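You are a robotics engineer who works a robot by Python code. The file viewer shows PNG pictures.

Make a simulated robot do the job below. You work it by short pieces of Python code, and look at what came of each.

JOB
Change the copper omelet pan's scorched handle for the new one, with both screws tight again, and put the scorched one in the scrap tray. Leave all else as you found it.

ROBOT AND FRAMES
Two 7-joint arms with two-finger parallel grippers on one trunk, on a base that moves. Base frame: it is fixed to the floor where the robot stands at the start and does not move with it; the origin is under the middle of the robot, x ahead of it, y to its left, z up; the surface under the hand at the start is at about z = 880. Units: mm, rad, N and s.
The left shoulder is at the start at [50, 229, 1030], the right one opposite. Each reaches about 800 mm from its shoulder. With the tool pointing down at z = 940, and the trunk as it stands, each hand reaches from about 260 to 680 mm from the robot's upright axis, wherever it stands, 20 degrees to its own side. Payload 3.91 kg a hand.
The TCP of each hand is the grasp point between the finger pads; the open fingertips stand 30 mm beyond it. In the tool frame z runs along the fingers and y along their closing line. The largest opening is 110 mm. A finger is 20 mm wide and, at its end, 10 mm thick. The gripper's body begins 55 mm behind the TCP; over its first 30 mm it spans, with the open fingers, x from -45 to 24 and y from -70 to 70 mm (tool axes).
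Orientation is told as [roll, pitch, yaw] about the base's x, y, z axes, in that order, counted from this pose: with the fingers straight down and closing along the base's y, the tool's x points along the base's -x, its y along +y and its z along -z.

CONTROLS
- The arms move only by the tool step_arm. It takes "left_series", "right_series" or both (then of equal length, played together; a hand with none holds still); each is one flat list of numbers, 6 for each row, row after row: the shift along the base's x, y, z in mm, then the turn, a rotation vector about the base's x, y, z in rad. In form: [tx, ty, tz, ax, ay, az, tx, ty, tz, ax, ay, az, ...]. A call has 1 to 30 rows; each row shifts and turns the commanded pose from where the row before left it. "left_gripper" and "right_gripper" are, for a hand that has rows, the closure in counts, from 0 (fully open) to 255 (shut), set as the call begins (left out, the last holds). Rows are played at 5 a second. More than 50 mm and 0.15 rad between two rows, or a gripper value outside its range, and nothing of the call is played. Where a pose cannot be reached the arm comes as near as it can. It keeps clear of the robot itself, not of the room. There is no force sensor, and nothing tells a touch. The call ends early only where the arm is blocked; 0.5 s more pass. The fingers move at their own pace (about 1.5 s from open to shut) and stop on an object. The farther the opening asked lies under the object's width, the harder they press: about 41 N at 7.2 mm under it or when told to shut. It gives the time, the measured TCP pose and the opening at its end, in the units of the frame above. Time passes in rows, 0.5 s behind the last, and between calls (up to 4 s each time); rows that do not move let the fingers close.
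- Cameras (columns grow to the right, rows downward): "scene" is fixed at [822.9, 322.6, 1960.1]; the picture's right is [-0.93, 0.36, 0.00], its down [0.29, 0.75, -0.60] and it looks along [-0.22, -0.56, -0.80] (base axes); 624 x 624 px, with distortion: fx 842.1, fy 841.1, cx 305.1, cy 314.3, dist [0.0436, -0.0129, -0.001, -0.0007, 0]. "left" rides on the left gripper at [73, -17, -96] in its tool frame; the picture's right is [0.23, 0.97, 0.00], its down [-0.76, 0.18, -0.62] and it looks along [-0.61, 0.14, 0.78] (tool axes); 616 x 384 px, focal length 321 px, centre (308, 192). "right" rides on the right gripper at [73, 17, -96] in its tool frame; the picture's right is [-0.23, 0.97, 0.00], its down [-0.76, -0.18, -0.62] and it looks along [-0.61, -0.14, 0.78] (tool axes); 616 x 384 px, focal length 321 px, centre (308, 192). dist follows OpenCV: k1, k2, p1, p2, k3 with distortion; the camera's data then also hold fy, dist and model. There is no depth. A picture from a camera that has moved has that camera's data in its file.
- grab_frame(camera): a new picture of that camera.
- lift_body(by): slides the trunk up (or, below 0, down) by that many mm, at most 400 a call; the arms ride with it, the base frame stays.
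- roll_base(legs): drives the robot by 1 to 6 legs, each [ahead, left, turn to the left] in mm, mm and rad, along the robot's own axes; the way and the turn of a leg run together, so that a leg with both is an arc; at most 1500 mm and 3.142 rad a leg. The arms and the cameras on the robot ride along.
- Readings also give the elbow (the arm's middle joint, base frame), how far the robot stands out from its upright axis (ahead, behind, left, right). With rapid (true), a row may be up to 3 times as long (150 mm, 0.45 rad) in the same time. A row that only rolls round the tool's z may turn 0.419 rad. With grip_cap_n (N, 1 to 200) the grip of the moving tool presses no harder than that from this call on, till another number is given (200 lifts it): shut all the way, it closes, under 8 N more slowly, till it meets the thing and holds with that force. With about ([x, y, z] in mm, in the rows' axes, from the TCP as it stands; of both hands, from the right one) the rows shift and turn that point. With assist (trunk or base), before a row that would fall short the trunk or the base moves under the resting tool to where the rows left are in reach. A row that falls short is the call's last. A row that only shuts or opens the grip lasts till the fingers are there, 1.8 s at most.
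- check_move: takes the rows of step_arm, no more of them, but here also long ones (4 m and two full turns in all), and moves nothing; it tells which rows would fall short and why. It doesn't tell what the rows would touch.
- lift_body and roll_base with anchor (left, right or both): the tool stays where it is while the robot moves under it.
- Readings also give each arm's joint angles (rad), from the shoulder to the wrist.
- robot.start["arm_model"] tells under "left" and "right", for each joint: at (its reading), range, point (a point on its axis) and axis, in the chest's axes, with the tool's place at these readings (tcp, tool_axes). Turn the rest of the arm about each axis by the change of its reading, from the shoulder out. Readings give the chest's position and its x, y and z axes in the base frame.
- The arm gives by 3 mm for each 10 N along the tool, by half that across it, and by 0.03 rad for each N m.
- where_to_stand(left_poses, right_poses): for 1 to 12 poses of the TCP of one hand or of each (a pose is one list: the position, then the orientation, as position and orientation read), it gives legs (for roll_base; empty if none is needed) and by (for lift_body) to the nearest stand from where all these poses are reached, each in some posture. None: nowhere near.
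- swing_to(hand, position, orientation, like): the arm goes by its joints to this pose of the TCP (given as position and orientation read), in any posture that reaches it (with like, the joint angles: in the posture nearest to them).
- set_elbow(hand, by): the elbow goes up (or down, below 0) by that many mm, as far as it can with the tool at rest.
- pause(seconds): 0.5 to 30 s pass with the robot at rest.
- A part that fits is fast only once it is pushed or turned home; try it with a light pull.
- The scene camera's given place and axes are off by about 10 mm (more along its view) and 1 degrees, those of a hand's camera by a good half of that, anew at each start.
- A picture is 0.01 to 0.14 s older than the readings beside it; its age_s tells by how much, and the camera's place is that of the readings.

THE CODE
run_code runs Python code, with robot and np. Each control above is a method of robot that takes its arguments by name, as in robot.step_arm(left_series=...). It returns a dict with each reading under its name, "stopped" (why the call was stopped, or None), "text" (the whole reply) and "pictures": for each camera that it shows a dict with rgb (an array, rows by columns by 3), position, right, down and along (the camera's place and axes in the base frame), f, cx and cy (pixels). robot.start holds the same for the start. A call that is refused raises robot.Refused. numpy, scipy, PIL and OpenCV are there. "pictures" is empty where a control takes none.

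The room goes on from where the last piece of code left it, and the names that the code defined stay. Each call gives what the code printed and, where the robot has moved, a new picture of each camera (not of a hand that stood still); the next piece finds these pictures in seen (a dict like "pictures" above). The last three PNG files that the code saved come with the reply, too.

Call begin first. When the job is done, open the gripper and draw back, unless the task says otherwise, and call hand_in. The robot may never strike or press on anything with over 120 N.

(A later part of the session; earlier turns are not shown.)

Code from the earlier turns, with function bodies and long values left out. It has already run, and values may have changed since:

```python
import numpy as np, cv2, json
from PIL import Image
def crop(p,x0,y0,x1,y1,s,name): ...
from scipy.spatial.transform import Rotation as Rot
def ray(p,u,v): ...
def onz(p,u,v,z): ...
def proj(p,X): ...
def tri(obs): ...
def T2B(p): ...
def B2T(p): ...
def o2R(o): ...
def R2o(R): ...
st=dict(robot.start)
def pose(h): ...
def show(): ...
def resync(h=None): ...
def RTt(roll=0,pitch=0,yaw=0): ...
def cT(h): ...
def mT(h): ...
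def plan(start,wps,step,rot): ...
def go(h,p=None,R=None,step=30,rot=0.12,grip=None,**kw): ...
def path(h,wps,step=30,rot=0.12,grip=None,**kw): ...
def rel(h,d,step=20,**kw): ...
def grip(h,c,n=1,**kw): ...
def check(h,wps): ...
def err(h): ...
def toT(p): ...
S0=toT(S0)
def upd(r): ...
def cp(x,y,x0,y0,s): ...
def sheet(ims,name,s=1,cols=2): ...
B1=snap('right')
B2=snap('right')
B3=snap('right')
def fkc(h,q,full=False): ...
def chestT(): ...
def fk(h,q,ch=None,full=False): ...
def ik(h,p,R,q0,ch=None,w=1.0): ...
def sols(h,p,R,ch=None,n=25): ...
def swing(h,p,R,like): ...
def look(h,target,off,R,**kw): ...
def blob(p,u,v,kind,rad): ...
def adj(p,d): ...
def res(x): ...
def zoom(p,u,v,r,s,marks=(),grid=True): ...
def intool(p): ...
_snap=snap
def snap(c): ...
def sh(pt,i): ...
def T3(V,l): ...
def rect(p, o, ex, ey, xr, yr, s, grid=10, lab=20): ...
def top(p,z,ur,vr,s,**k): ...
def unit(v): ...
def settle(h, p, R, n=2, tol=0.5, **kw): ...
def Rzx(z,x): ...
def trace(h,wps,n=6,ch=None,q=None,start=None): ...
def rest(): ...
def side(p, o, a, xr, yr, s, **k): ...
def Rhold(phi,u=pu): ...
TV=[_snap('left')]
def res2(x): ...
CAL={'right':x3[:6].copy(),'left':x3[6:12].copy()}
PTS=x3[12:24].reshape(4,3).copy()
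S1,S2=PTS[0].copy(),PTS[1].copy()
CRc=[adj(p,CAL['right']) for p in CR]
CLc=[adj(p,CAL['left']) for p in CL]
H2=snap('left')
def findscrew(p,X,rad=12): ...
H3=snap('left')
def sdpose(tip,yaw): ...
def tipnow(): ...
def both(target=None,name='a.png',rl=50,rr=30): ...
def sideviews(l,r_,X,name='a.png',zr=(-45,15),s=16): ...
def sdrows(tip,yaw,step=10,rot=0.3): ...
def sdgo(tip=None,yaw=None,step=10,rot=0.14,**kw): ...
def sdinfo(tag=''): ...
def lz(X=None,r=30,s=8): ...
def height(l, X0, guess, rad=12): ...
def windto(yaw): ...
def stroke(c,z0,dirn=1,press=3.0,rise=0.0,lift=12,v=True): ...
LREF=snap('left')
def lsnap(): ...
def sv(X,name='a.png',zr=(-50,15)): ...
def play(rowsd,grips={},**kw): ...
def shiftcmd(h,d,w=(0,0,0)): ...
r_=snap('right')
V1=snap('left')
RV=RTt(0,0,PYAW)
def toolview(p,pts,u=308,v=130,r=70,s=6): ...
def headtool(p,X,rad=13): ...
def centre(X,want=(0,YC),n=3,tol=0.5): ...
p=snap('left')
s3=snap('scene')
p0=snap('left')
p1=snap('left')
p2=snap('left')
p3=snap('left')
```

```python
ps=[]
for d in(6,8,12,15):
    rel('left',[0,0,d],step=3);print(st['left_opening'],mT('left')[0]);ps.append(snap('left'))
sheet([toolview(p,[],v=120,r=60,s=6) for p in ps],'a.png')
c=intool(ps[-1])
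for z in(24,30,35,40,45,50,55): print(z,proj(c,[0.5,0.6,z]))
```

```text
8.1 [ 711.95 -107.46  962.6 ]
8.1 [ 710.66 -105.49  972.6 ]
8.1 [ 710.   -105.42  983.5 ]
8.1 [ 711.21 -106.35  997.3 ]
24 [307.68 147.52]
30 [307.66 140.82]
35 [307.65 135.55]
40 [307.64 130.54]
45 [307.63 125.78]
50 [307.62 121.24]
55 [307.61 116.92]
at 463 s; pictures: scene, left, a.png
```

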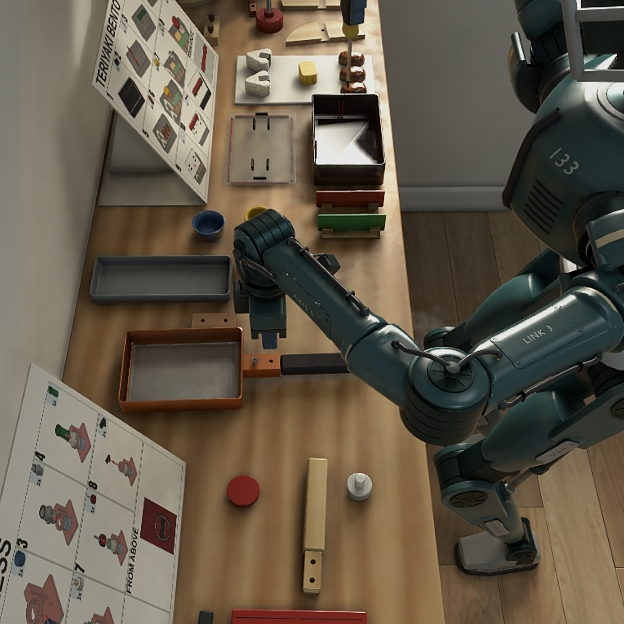

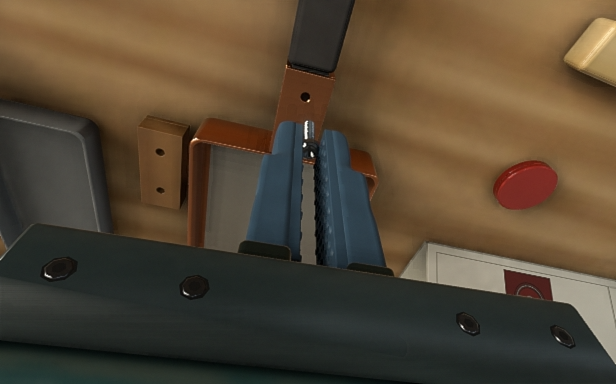

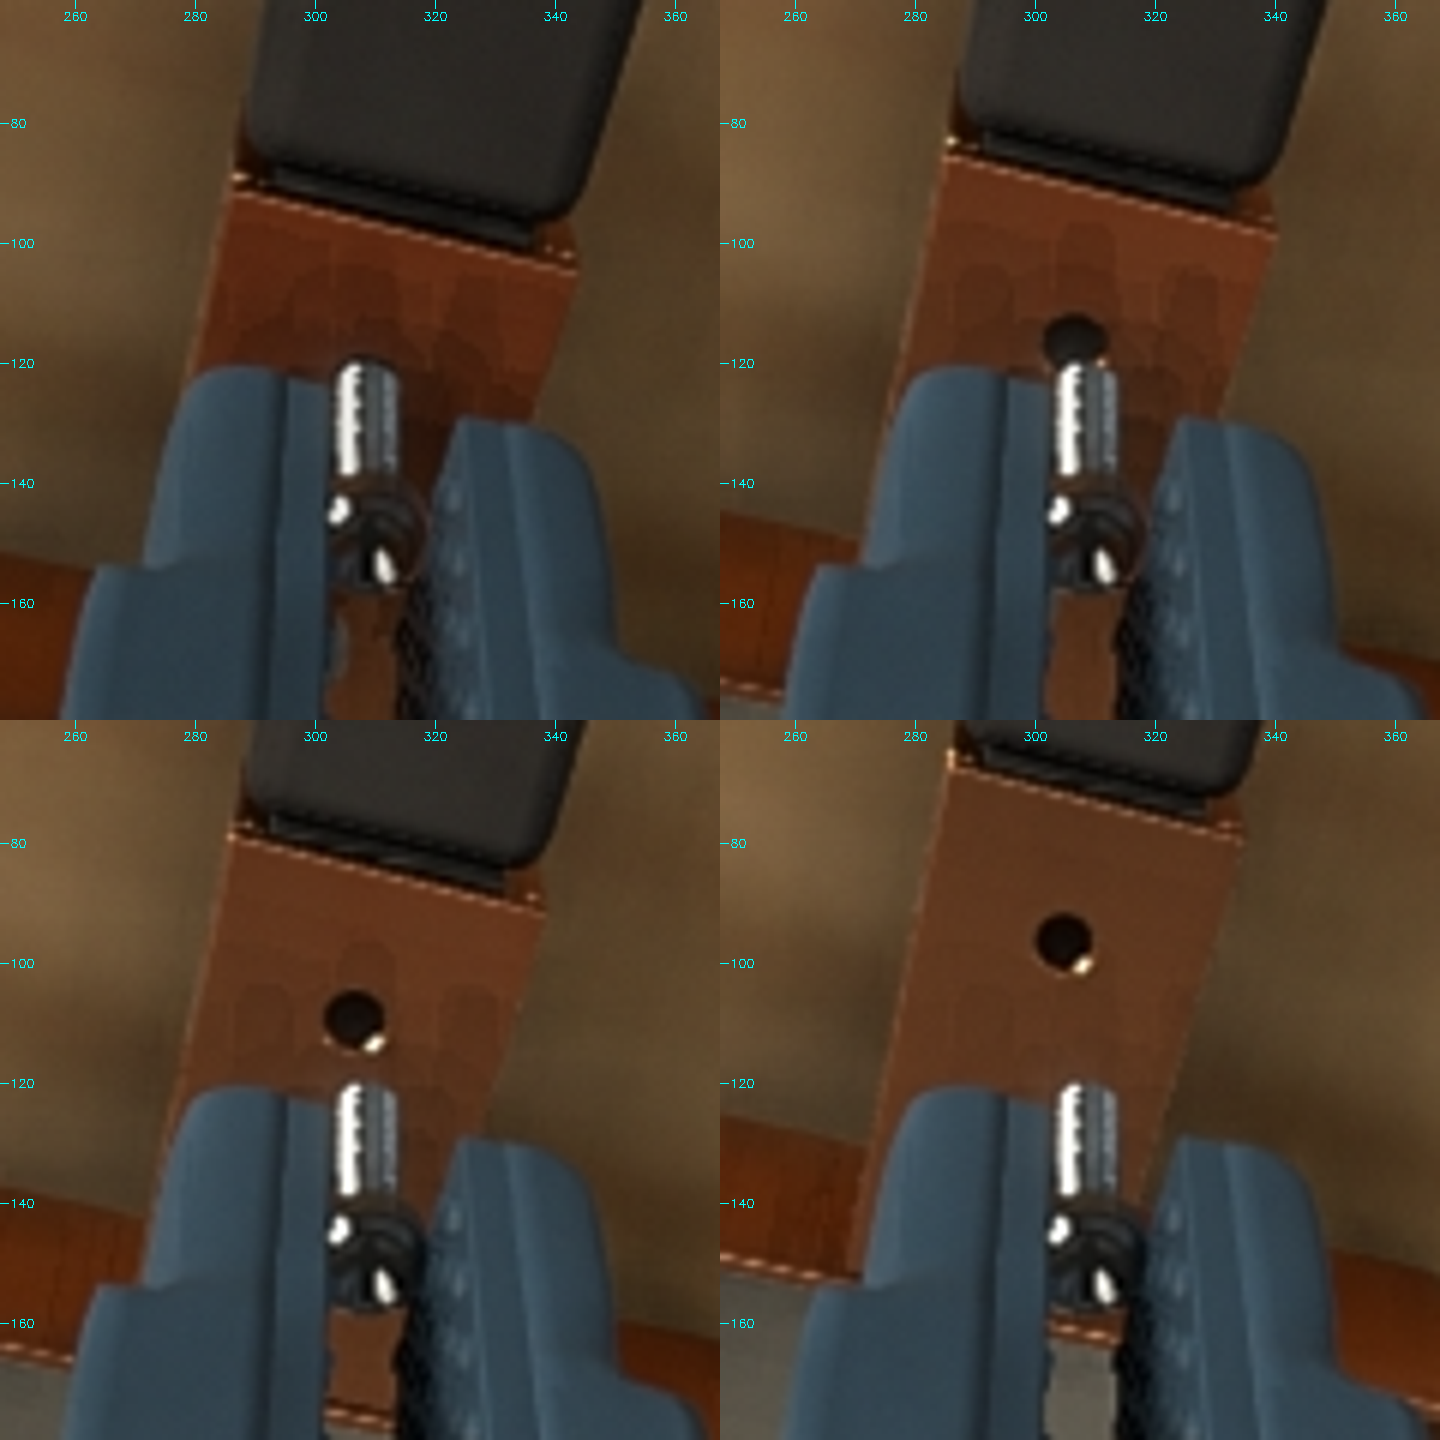

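```python
SCR=np.array([0.3,1.0,46.5])
RB=RTt(0,0,-np.pi/2)
def holetool(p,X,rad=8):
    u,v=proj(p,X);u,v,r_=blob(p,u,v,'hole',rad);Xw=onz(p,u,v,X[2]);t,R=p['tool'];return R.T@(Xw-t),Xw,np.round([u,v],1),round(r_,1)
print(holetool(ps[-1],np.r_[S1[:2],913.2]))
H_1,H_2=PTS[2].copy(),PTS[3].copy()
go('left',H_1+[0,0,45]-RB@SCR,RB,step=15,rot=0.12)
go('left',H_1+[0,0,18]-RB@SCR,RB,step=6);rest();show();print(err('left'))
p=snap('left');print(holetool(p,H_1),holetool(p,H_2))
Image.fromarray(toolview(p,[SCR,SCR+[0,0,18]],v=120,r=60,s=8)).save('a.png')
```

```text
(array([-0.46, -0.89, 84.1 ]), array([ 711.7 , -107.13,  913.2 ]), array([304.8,  96.2]), np.float64(4.5))
left T [ 783.73 -194.84  964.5 ] rpyT [0.002, -0.0, -1.569] open 8.1 q [1.574, 0.237, -1.627, 1.038, 1.6, -1.524, -0.763] elbT [ 559.17    6.42 1166.9 ]
right T [ 582.95 -550.59 1231.  ] rpyT [0.002, 0.004, 0.307] open 32.4 q [2.402, 0.96, -1.806, 1.761, 2.131, -1.927, 0.538] elbT [ 386.65 -747.51 1306.9 ]
t 468.2 baseT [ 201.99 -272.84] -0.004 chest [94.4, -330.0, 1168.0] out [635.0, 295.0, 347.0, 539.0]
(array([ 1.37, -1.09,  0.1 ]), [-0.0004, -0.002, 0.002])
(array([ 1.61, -0.05, 64.64]), array([ 783.82, -193.23,  899.86]), array([308.6, 108.3]), np.float64(5.5)) (array([ 1.58, 36.32, 64.73]), array([ 820.18, -193.19,  899.85]), array([371.8, 122.4]), np.float64(5.1))
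at 468 s; pictures: scene, left, a.png
```

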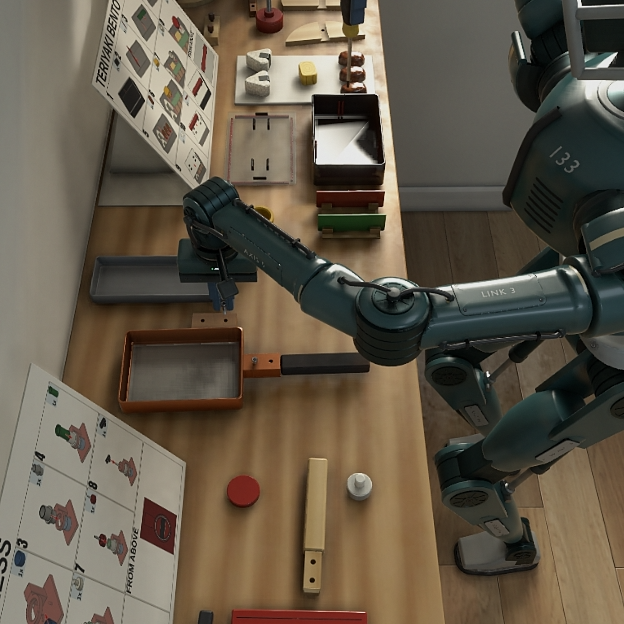

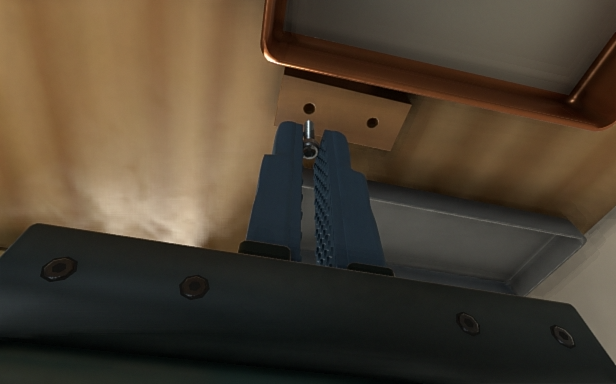

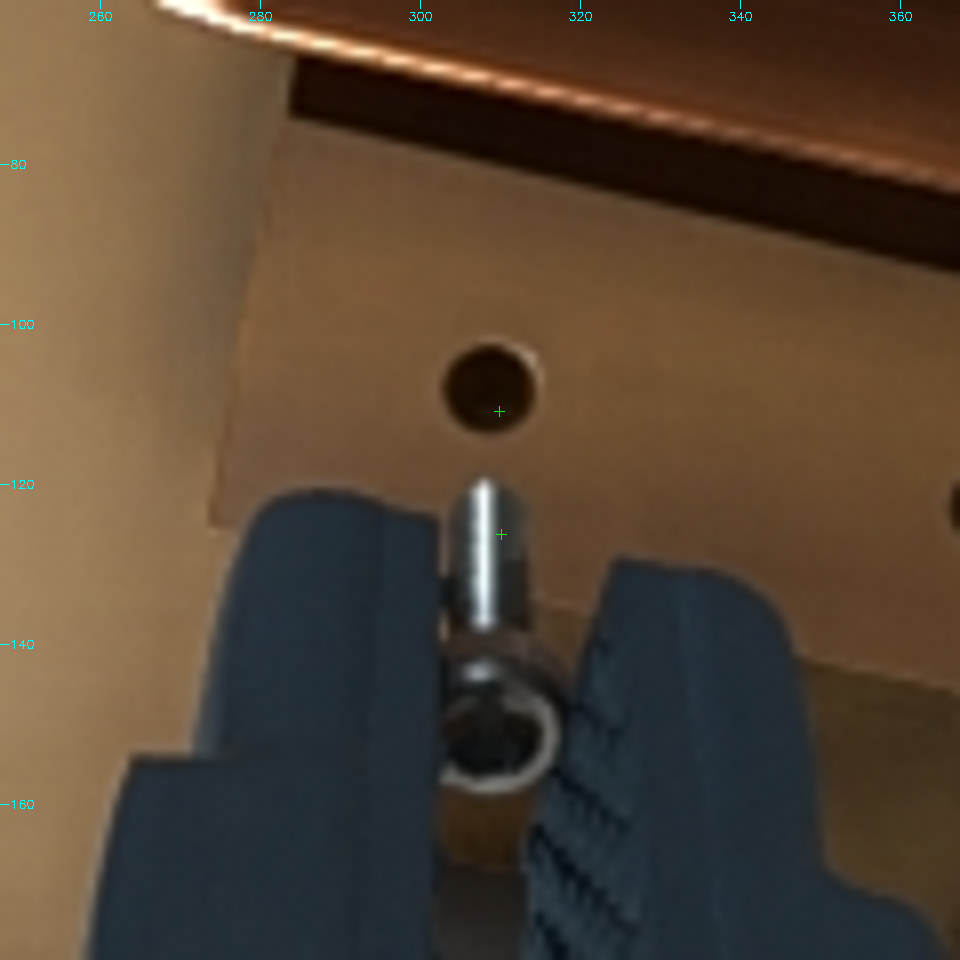

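```python
def meancam(L):
    cs=[intool(p) for p in L];pos=np.array([c['position'] for c in cs]);print(pos.std(0))
    Rm=Rot.from_matrix([np.c_[c['right'],c['down'],c['along']] for c in cs]).mean().as_matrix()
    return dict(position=pos.mean(0),right=Rm[:,0],down=Rm[:,1],along=Rm[:,2],f=cs[0]['f'],cx=308.,cy=192.)
CT={'left':meancam(CLc+[adj(q,CAL['left']) for q in TV]+ps+[p,p0,p1,p2,p3,V1,H2,H3,LREF]),'right':meancam(CRc+[adj(q,CAL['right']) for q in(B1,B2,B3)]+[r_])}
print(CT['left']['position'],CT['right']['position'])
def snap(c):
    q=_snap(c)
    if c in CT:
        t,R=q['tool'];m=CT[c];q['position']=t+R@m['position']
        for k in('right','down','along'): q[k]=R@m[k]
    return q
cL=CT['left']
print('head',onz(cL,309.0,148.5,24.2),'end',[onz(cL,308.7,124.0,z) for z in(45,46.5,48)])
```

```text
[0.75 1.02 0.95]
[1.13 0.91 0.96]
[ 72.56 -18.53 -99.33] [ 63.77  19.48 -93.17]
head [ 0.94 -0.62 24.2 ] end [array([ 2.36, -0.99, 45.  ]), array([ 1.63, -0.81, 46.5 ]), array([ 0.9 , -0.63, 48.  ])]
at 468 s; pictures: none, as the robot has not moved
```

```python
def snap(c):
    q=_snap(c)
    if c in CT:
        t,R=q['tool'];m=CT[c];a=adj(q,CAL[c])
        t=(t+a['position']-R@m['position'])/2;q['tool']=(t,R);q['position']=t+R@m['position']
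        for k in('right','down','along'): q[k]=R@m[k]
    return q
SCR=np.array([1.0,-0.63,48.])
def tiperr(p,Xw):
    t,R=p['tool'];return Xw-(t+R@SCR)
p=snap('left');a=holetool(p,H_1);b=holetool(p,H_2);dH=a[1]-b[1];print(a,b,dH,tiperr(p,a[1]))
log=[]
for dz in(4,4,3,2):
    e=tiperr(p,holetool(p,H_2)[1]+dH)
    rel('left',[e[0]*0.8,e[1]*0.8,-dz],step=2);rest();p=snap('left');log.append(p)
    print('err',tiperr(p,holetool(p,H_2)[1]+dH),err('left')[0])
sheet([toolview(q,[SCR],v=120,r=40,s=8) for q in log],'a.png')
```

```text
(array([ 1.69, -0.78, 65.01]), array([ 783.43, -193.13,  899.86]), array([308.6, 108.3]), np.float64(5.5)) (array([ 1.61, 35.52, 65.09]), array([ 819.73, -193.15,  899.85]), array([371.8, 122.4]), np.float64(5.2)) [-36.29   0.01   0.01] [ -0.12   0.69 -17.01]
err [  0.41   0.95 -11.43] [ 1.56 -1.01 -0.9 ]
err [ 0.95 -1.01 -9.23] [-0.13 -0.8   0.2 ]
err [ 0.01 -0.74 -6.08] [-0.18  0.47  0.4 ]
err [-0.34  1.17 -2.68] [-0.22 -1.69 -1.6 ]
at 474 s; pictures: scene, left, a.png
```

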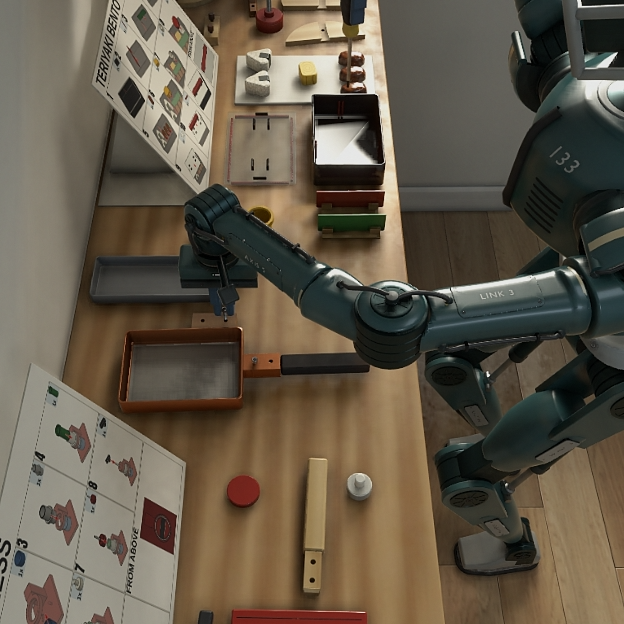

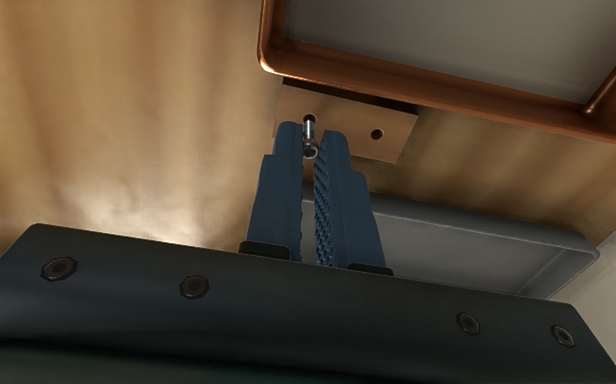

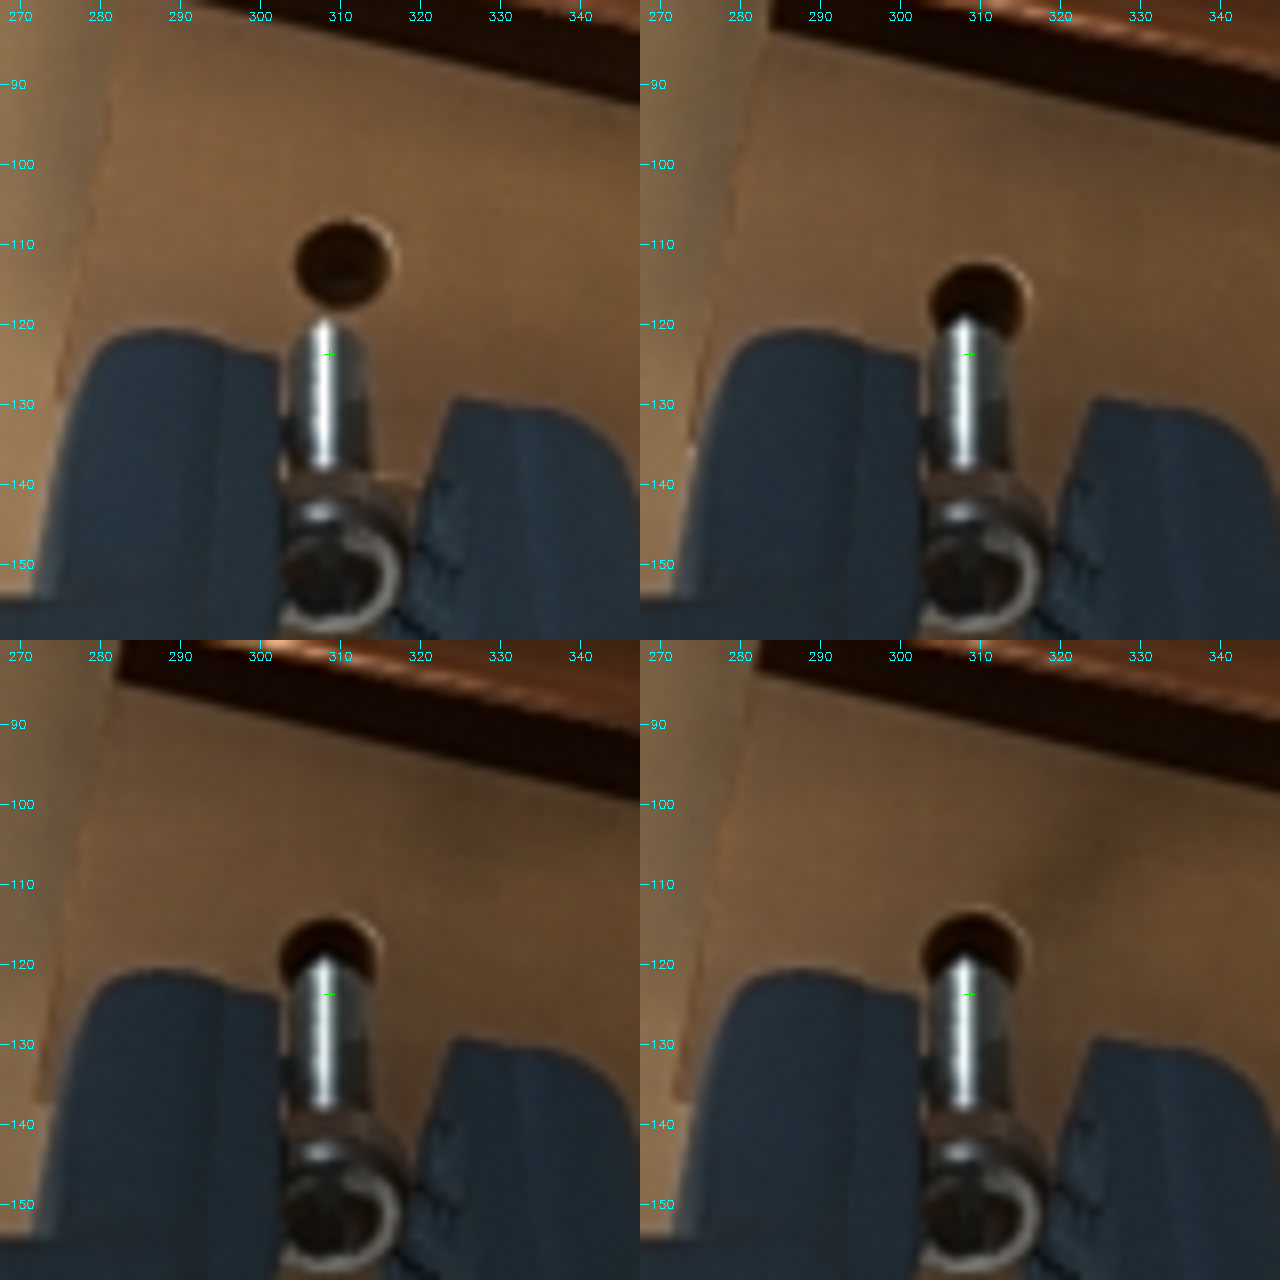

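```python
def state(tag):
    p=snap('left');h=holetool(p,H_2);e=tiperr(p,h[1]+dH);print(tag,'px',h[2],'err',e,'cmd',cT('left')[0],'meas',mT('left')[0],'q',st['left_joint angles']);return e
rel('left',[0,0,2]);state('up2')
for i in range(2): rel('left',[0,0,0]);state('zero')
for i in range(5): rel('left',[0,0.4,0]);state('+v.4')
for i in range(5): rel('left',[0,-0.4,0]);state('-v.4')
```

```text
up2 px [374.8 134.3] err [-0.18 -0.08 -4.78] cmd [ 783.35 -193.81  953.4 ] meas [ 783.32 -194.03  952.8 ] q [1.553, 0.237, -1.63, 1.038, 1.587, -1.508, -0.764]
zero px [374.8 133.8] err [-0.25  0.17 -4.85] cmd [ 783.35 -193.81  953.4 ] meas [ 783.42 -193.99  952.8 ] q [1.553, 0.237, -1.63, 1.038, 1.587, -1.508, -0.764]
zero px [374.6 133.8] err [-0.35  0.15 -4.78] cmd [ 783.35 -193.81  953.4 ] meas [ 783.42 -193.99  952.8 ] q [1.555, 0.237, -1.63, 1.038, 1.587, -1.508, -0.764]
+v.4 px [376.2 133.9] err [ 0.73 -0.02 -5.43] cmd [ 783.3 -193.4  953.4] meas [ 783.49 -195.04  953.1 ] q [1.553, 0.241, -1.63, 1.045, 1.587, -1.508, -0.761]
+v.4 px [374.5 134.3] err [-0.18 -0.29 -5.18] cmd [ 783.25 -192.99  953.4 ] meas [ 784.11 -194.69  952.9 ] q [1.553, 0.237, -1.63, 1.037, 1.587, -1.508, -0.764]
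+v.4 px [374.2 134.8] err [-0.12 -0.75 -5.43] cmd [ 783.2  -192.58  953.4 ] meas [ 783.24 -194.38  952.4 ] q [1.553, 0.239, -1.628, 1.038, 1.587, -1.508, -0.766]
+v.4 px [374.  135.4] err [-0.12 -1.1  -5.43] cmd [ 783.15 -192.17  953.4 ] meas [ 783.15 -194.42  952.4 ] q [1.553, 0.239, -1.628, 1.04, 1.587, -1.508, -0.766]
+v.4 px [373.9 135.5] err [-0.13 -1.19 -5.43] cmd [ 783.11 -191.76  953.4 ] meas [ 783.15 -194.42  952.4 ] q [1.553, 0.239, -1.628, 1.038, 1.587, -1.508, -0.766]
-v.4 px [373.9 135.5] err [-0.17 -1.2  -5.43] cmd [ 783.15 -192.17  953.4 ] meas [ 783.21 -194.29  952.4 ] q [1.553, 0.239, -1.628, 1.038, 1.587, -1.508, -0.766]
-v.4 px [373.8 135.5] err [-0.18 -1.19 -5.43] cmd [ 783.2  -192.58  953.4 ] meas [ 783.21 -194.29  952.4 ] q [1.553, 0.239, -1.628, 1.038, 1.587, -1.508, -0.766]
-v.4 px [374.2 133.9] err [-0.28 -0.34 -5.58] cmd [ 783.25 -192.99  953.4 ] meas [ 783.75 -195.15  953.6 ] q [1.555, 0.237, -1.628, 1.037, 1.587, -1.51, -0.764]
-v.4 px [374.2 132.9] err [-0.44  0.21 -5.68] cmd [ 783.3 -193.4  953.4] meas [ 783.8  -195.02  953.7 ] q [1.555, 0.237, -1.628, 1.037, 1.587, -1.51, -0.764]
-v.4 px [374.3 132.8] err [-0.43  0.25 -5.73] cmd [ 783.35 -193.81  953.4 ] meas [ 783.84 -195.12  953.8 ] q [1.555, 0.237, -1.628, 1.037, 1.587, -1.51, -0.764]
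at 479 s; pictures: scene, left
```

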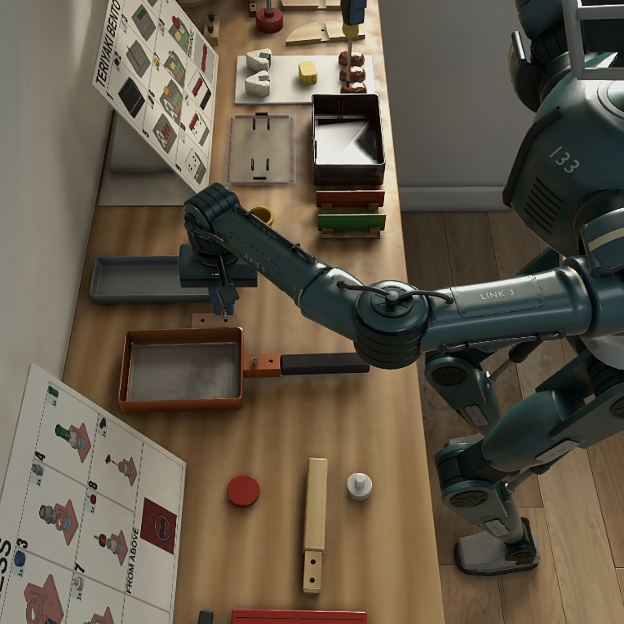

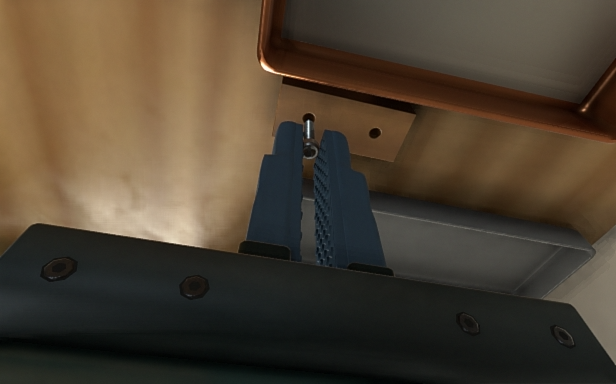

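```python
log=[]
e=np.array([-0.4,0.2,0])
for dz in(3,2,2,2,2,2):
    rel('left',[e[0]*0.5,e[1]*0.5,-dz],step=1);e=state('dz');log.append(snap('left'))
    if mT('left')[0][2]-cT('left')[0][2]>2.2: break
sheet([toolview(q,[SCR],v=130,r=35,s=8) for q in log],'a.png',cols=3)
```

```text
dz px [376.9 133. ] err [ 0.28  1.37 -3.73] cmd [ 783.09 -193.69  950.4 ] meas [ 782.   -195.92  952.3 ] q [1.55, 0.236, -1.628, 1.04, 1.583, -1.506, -0.761]
dz px [375.3 137.3] err [-0.61  0.02 -1.13] cmd [ 783.25 -192.99  948.4 ] meas [ 784.37 -194.81  947.8 ] q [1.546, 0.236, -1.628, 1.033, 1.581, -1.503, -0.768]
dz px [376.5 140.6] err [-0.25 -0.39  1.42] cmd [ 782.93 -193.    946.4 ] meas [ 783.09 -193.69  945.9 ] q [1.543, 0.239, -1.63, 1.04, 1.578, -1.499, -0.764]
dz px [377.6 142.2] err [ 0.29 -0.69  2.38] cmd [ 782.78 -193.16  944.4 ] meas [ 783.64 -194.87  945.1 ] q [1.539, 0.241, -1.63, 1.045, 1.576, -1.496, -0.761]
dz px [378.9 141.6] err [-0.29  1.26  5.32] cmd [ 782.92 -193.54  942.4 ] meas [ 784.73 -196.92  942.7 ] q [1.536, 0.232, -1.63, 1.031, 1.574, -1.494, -0.766]
dz px [380.4 145.4] err [0.63 0.2  6.82] cmd [ 782.81 -192.94  940.4 ] meas [ 782.25 -194.86  940.7 ] q [1.531, 0.237, -1.63, 1.04, 1.571, -1.491, -0.763]
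at 484 s; pictures: scene, left, a.png
```

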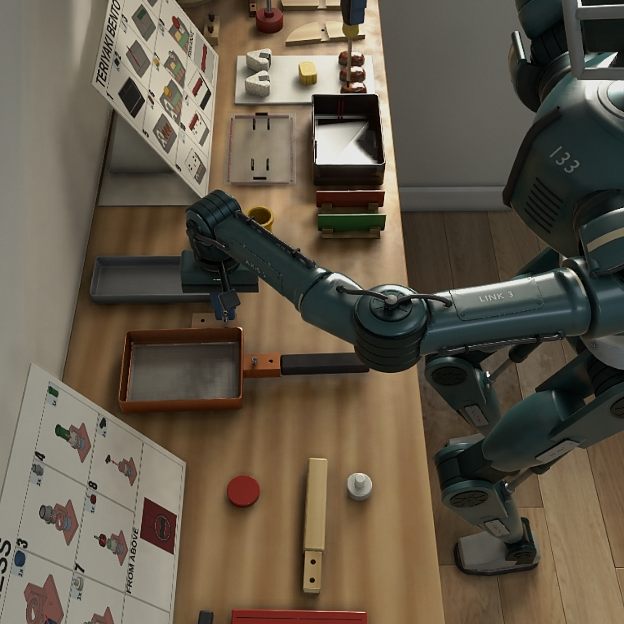

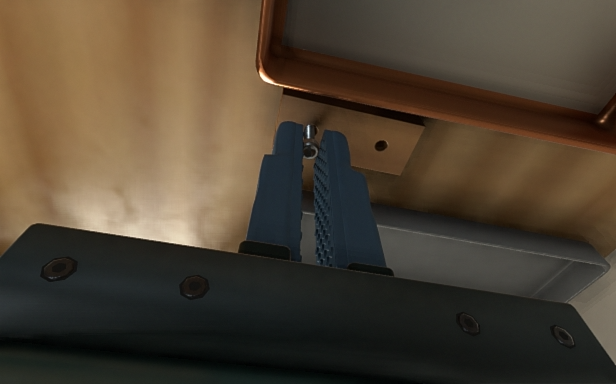

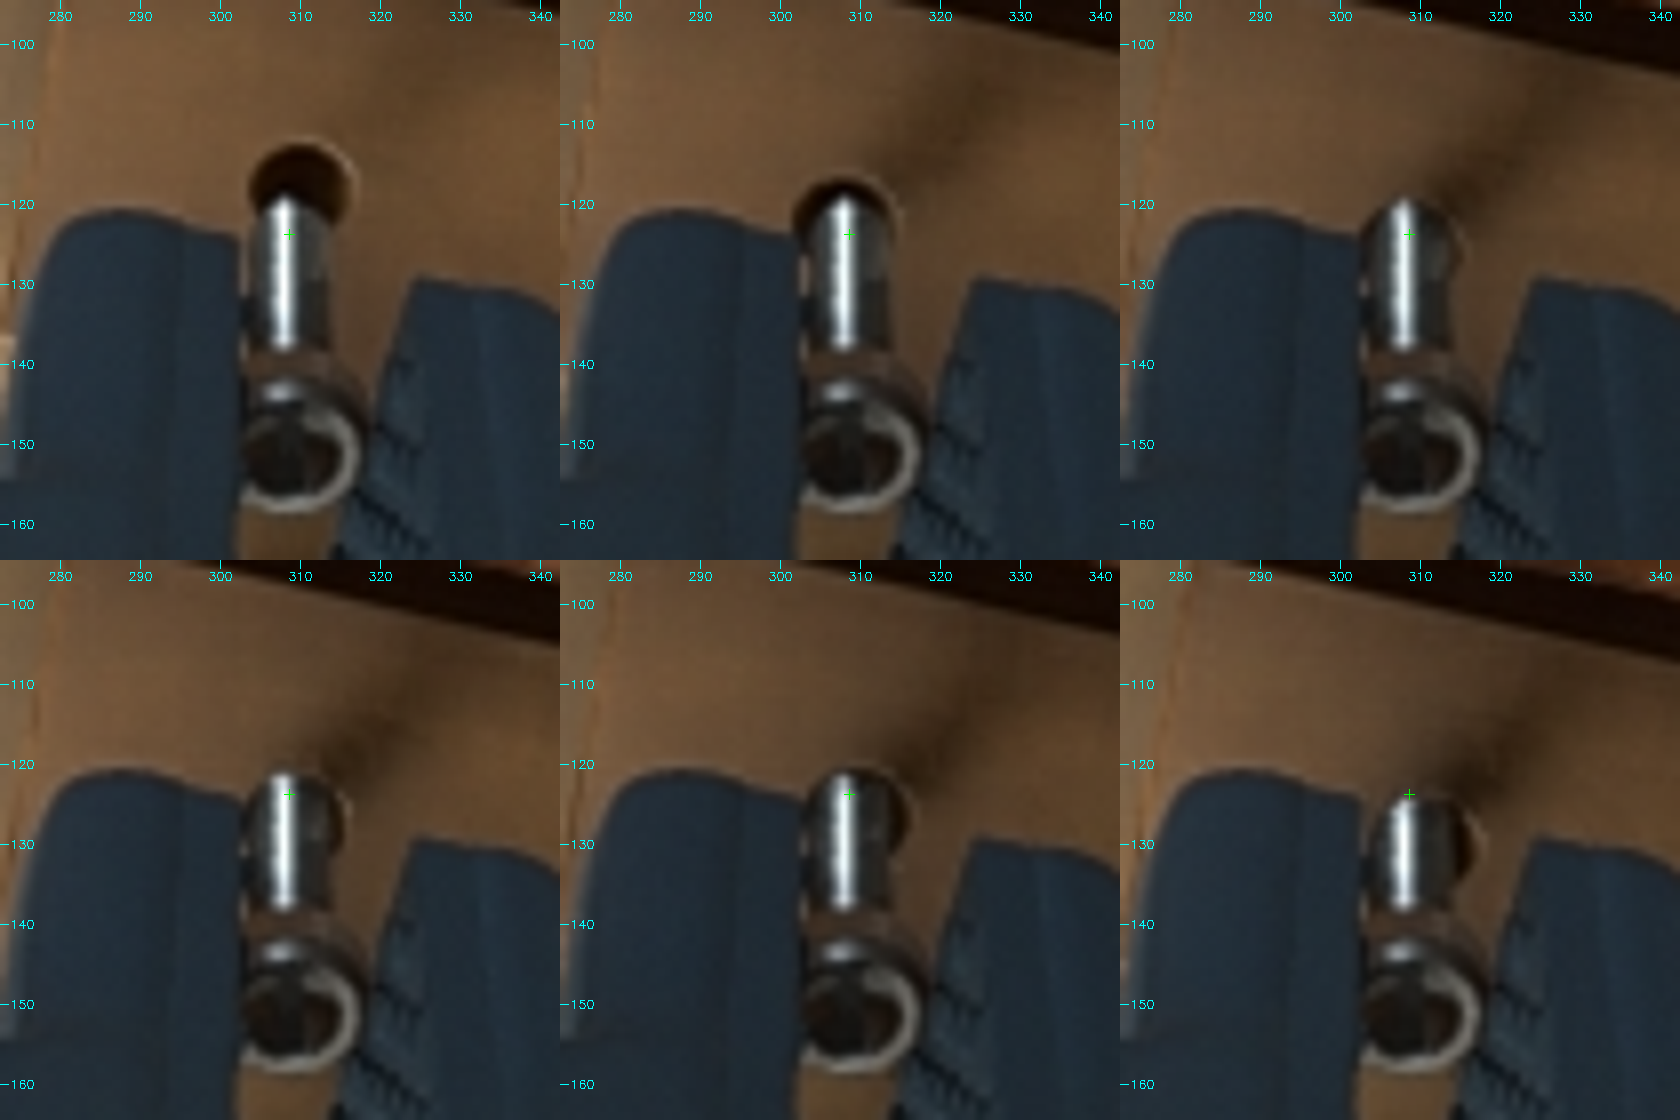

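```python
for dz in(3,3,2,2):
    rel('left',[e[0]*0.4,e[1]*0.4,-dz],step=1);e=state('dz')
    if mT('left')[0][2]-cT('left')[0][2]>1.8: break
pa=snap('left')
grip('left',210,n=4);pb=snap('left')
rel('left',[0,0,30],step=6);rest();pc=snap('left')
sheet([toolview(q,[SCR],v=130,r=45,s=6) for q in (pa,pb,pc)],'a.png',cols=3)
```

```text
dz px [381.7 148.8] err [ 0.48  0.44 10.67] cmd [ 783.09 -192.84  937.4 ] meas [ 784.06 -195.14  937.1 ] q [1.525, 0.236, -1.632, 1.037, 1.567, -1.485, -0.763]
dz px [381.8 153. ] err [ 0.5  -0.6  12.92] cmd [ 783.24 -192.67  934.4 ] meas [ 783.53 -192.88  934.6 ] q [1.522, 0.239, -1.632, 1.037, 1.566, -1.482, -0.764]
dz px [382.7 153. ] err [ 0.4   0.15 14.17] cmd [ 783.44 -192.92  932.4 ] meas [ 782.76 -195.1   934.  ] q [1.518, 0.236, -1.632, 1.033, 1.562, -1.48, -0.764]
dz px [382.7 153. ] err [ 0.42  0.18 14.13] cmd [ 783.62 -192.85  930.4 ] meas [ 782.67 -195.13  934.  ] q [1.518, 0.236, -1.632, 1.033, 1.562, -1.48, -0.766]
at 491 s; pictures: scene, left, a.png
```

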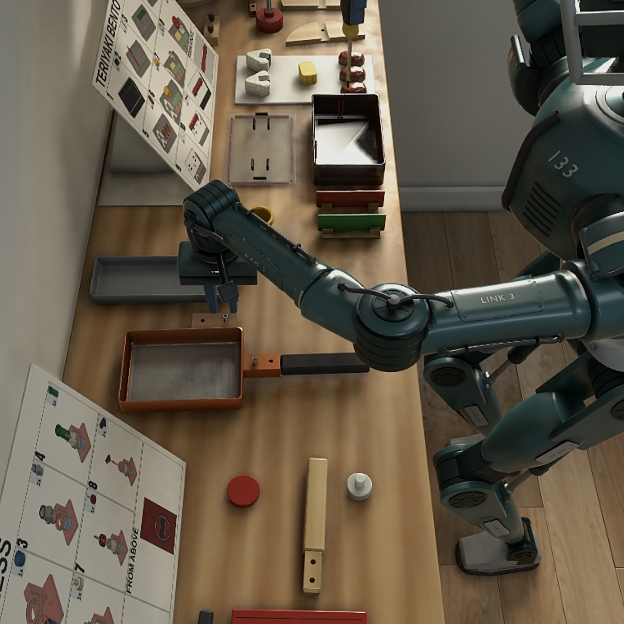

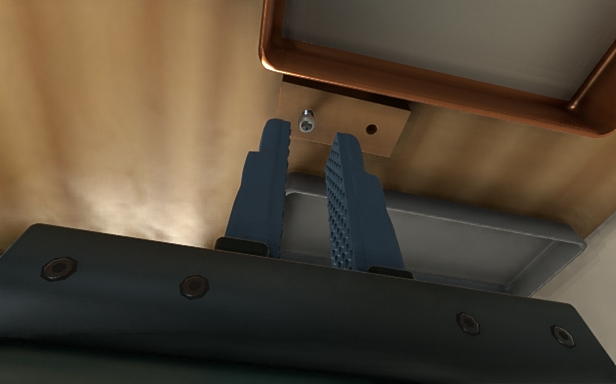

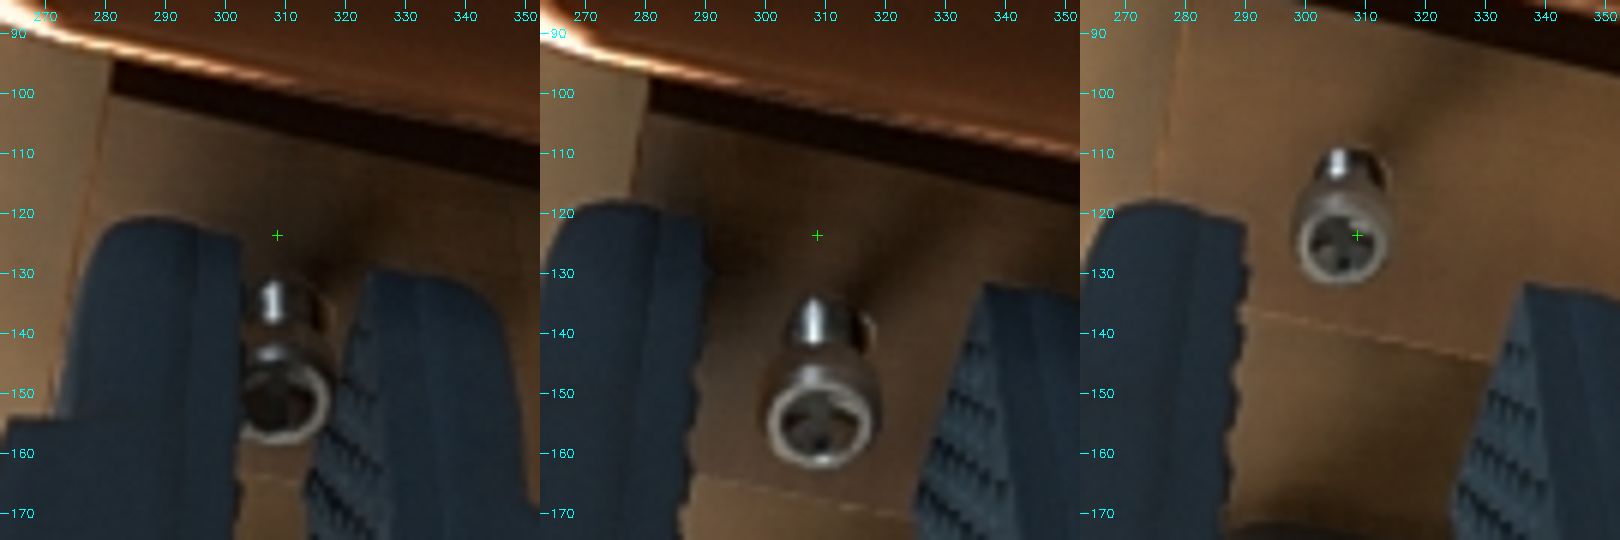

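```python
HB1=headtool(pc,H_1+[0,0,10],11);print(HB1)
S1=np.array([711.5,-107.1,917.05]);S2=np.array([735.6,-106.4,917.05])
rel('left',[0,0,25],step=10)
go('left',[S2[0],S2[1],985],RV,step=15,grip=204)
go('left',[S2[0],S2[1],955],RV,step=8)
def centre(X,want=(0.8,-0.6),n=3,tol=0.7,rad=13):
    for i in range(n):
        rest();p=snap('left');h=headtool(p,X,rad);d=np.r_[h[0][:2]-want,0];print('head in tool',h)
        if np.linalg.norm(d)<tol: break
        rel('left',p['tool'][1]@d*0.8)
    return h
centre(S2+[0,0,2],n=2)
z=snap('left')['tool'][0][2];rel('left',[0,0,946.5-z],step=3);centre(S2+[0,0,2],n=3)
z=snap('left')['tool'][0][2];rel('left',[0,0,943.3-z],step=2);rest();p=snap('left');print(p['tool'][0],err('left'),headtool(p,S2+[0,0,2]))
Image.fromarray(toolview(p,[[0.8,-0.6,24.2]],v=150)).save('a.png')
```

```text
(array([-0.48, -1.6 , 51.37]), array([ 783.  , -194.16,  909.86]), array([306.2, 123. ]), np.float64(8.2))
head in tool (array([ 0.17,  1.25, 37.02]), array([ 735.38, -106.37,  919.05]), array([312.3, 136.7]), np.float64(9.5))
head in tool (array([ 0.91,  0.1 , 35.66]), array([ 735.15, -106.64,  919.05]), array([310.3, 136.3]), np.float64(9.6))
head in tool (array([ 1.58, -0.46, 26.96]), array([ 735.08, -106.78,  919.05]), array([309.6, 144.2]), np.float64(9.7))
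head in tool (array([ 0.63, -1.5 , 27.06]), array([ 735.18, -105.66,  919.05]), array([306.9, 145.4]), np.float64(9.5))
head in tool (array([ 1.13, -0.63, 26.06]), array([ 734.66, -106.58,  919.05]), array([309.1, 146. ]), np.float64(9.6))
[ 736.26 -106.59  944.51] (array([ 0.92, -1.58,  0.5 ]), [0.0039, 0.0017, -0.002]) (array([ 0.75, -0.46, 25.46]), array([ 735.47, -106.98,  919.05]), array([309.2, 147.5]), np.float64(9.5))
at 503 s; pictures: scene, left, a.png
```

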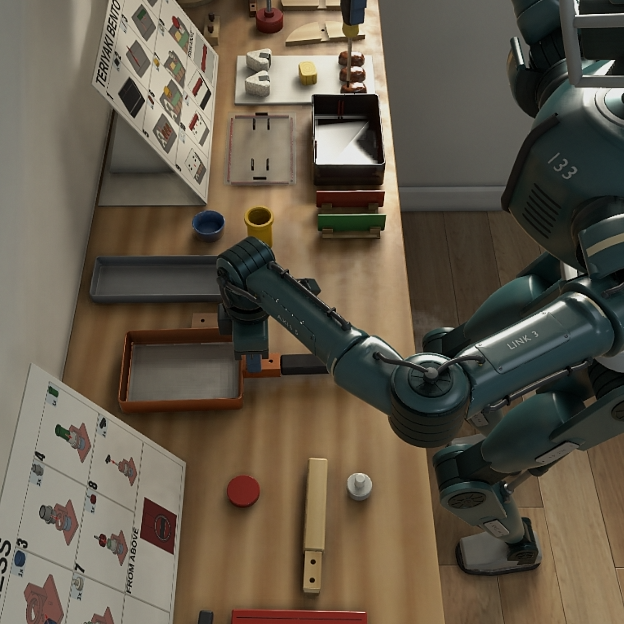

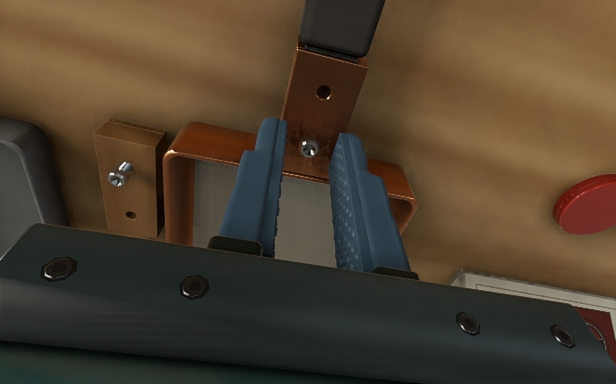

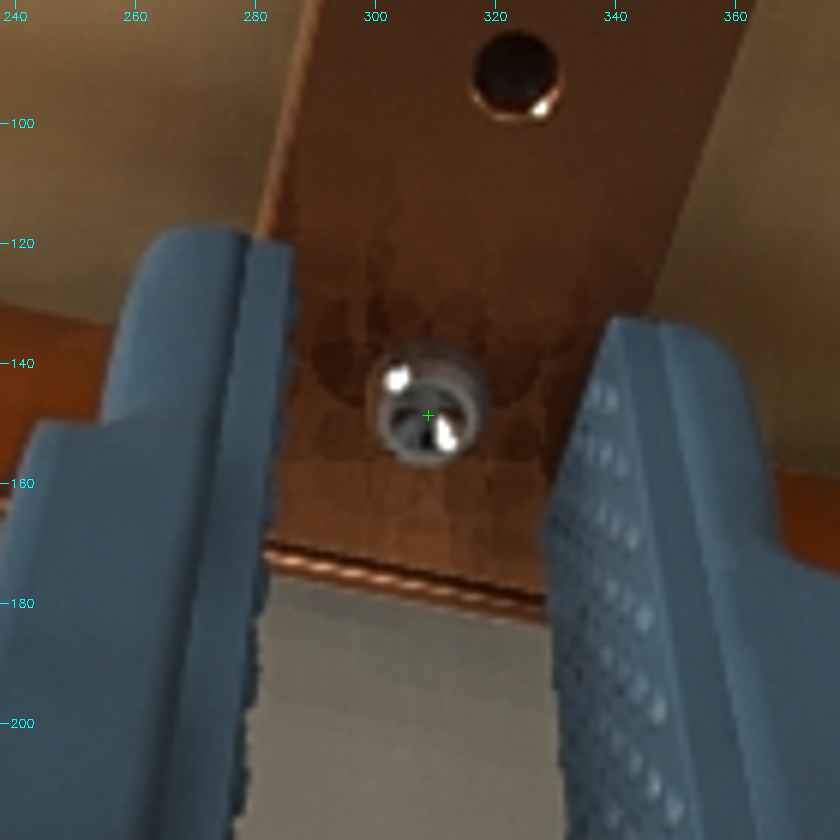

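```python
rel('left',[0,0,-1]);p0=snap('left');print(p0['tool'][0])
grip('left',255,n=7,grip_cap_n=25);print(st['left_opening']);p1=snap('left');print(p1['tool'][0])
rel('left',[0,0,6],step=1.5);p2=snap('left');print(st['left_opening'],p2['tool'][0])
rel('left',[0,0,18],step=2);rel('left',[0,0,25],step=5);p3=snap('left');print(st['left_opening'],p3['tool'][0])
sheet([toolview(p,[SCR],v=125,r=50,s=7) for p in(p0,p1,p2,p3)],'a.png')
```

```text
[ 735.73 -105.61  943.56]
7.9
[ 735.87 -105.67  943.42]
7.9 [ 735.65 -106.12  948.41]
7.9 [ 737.34 -105.64  992.71]
at 510 s; pictures: scene, left, a.png
```

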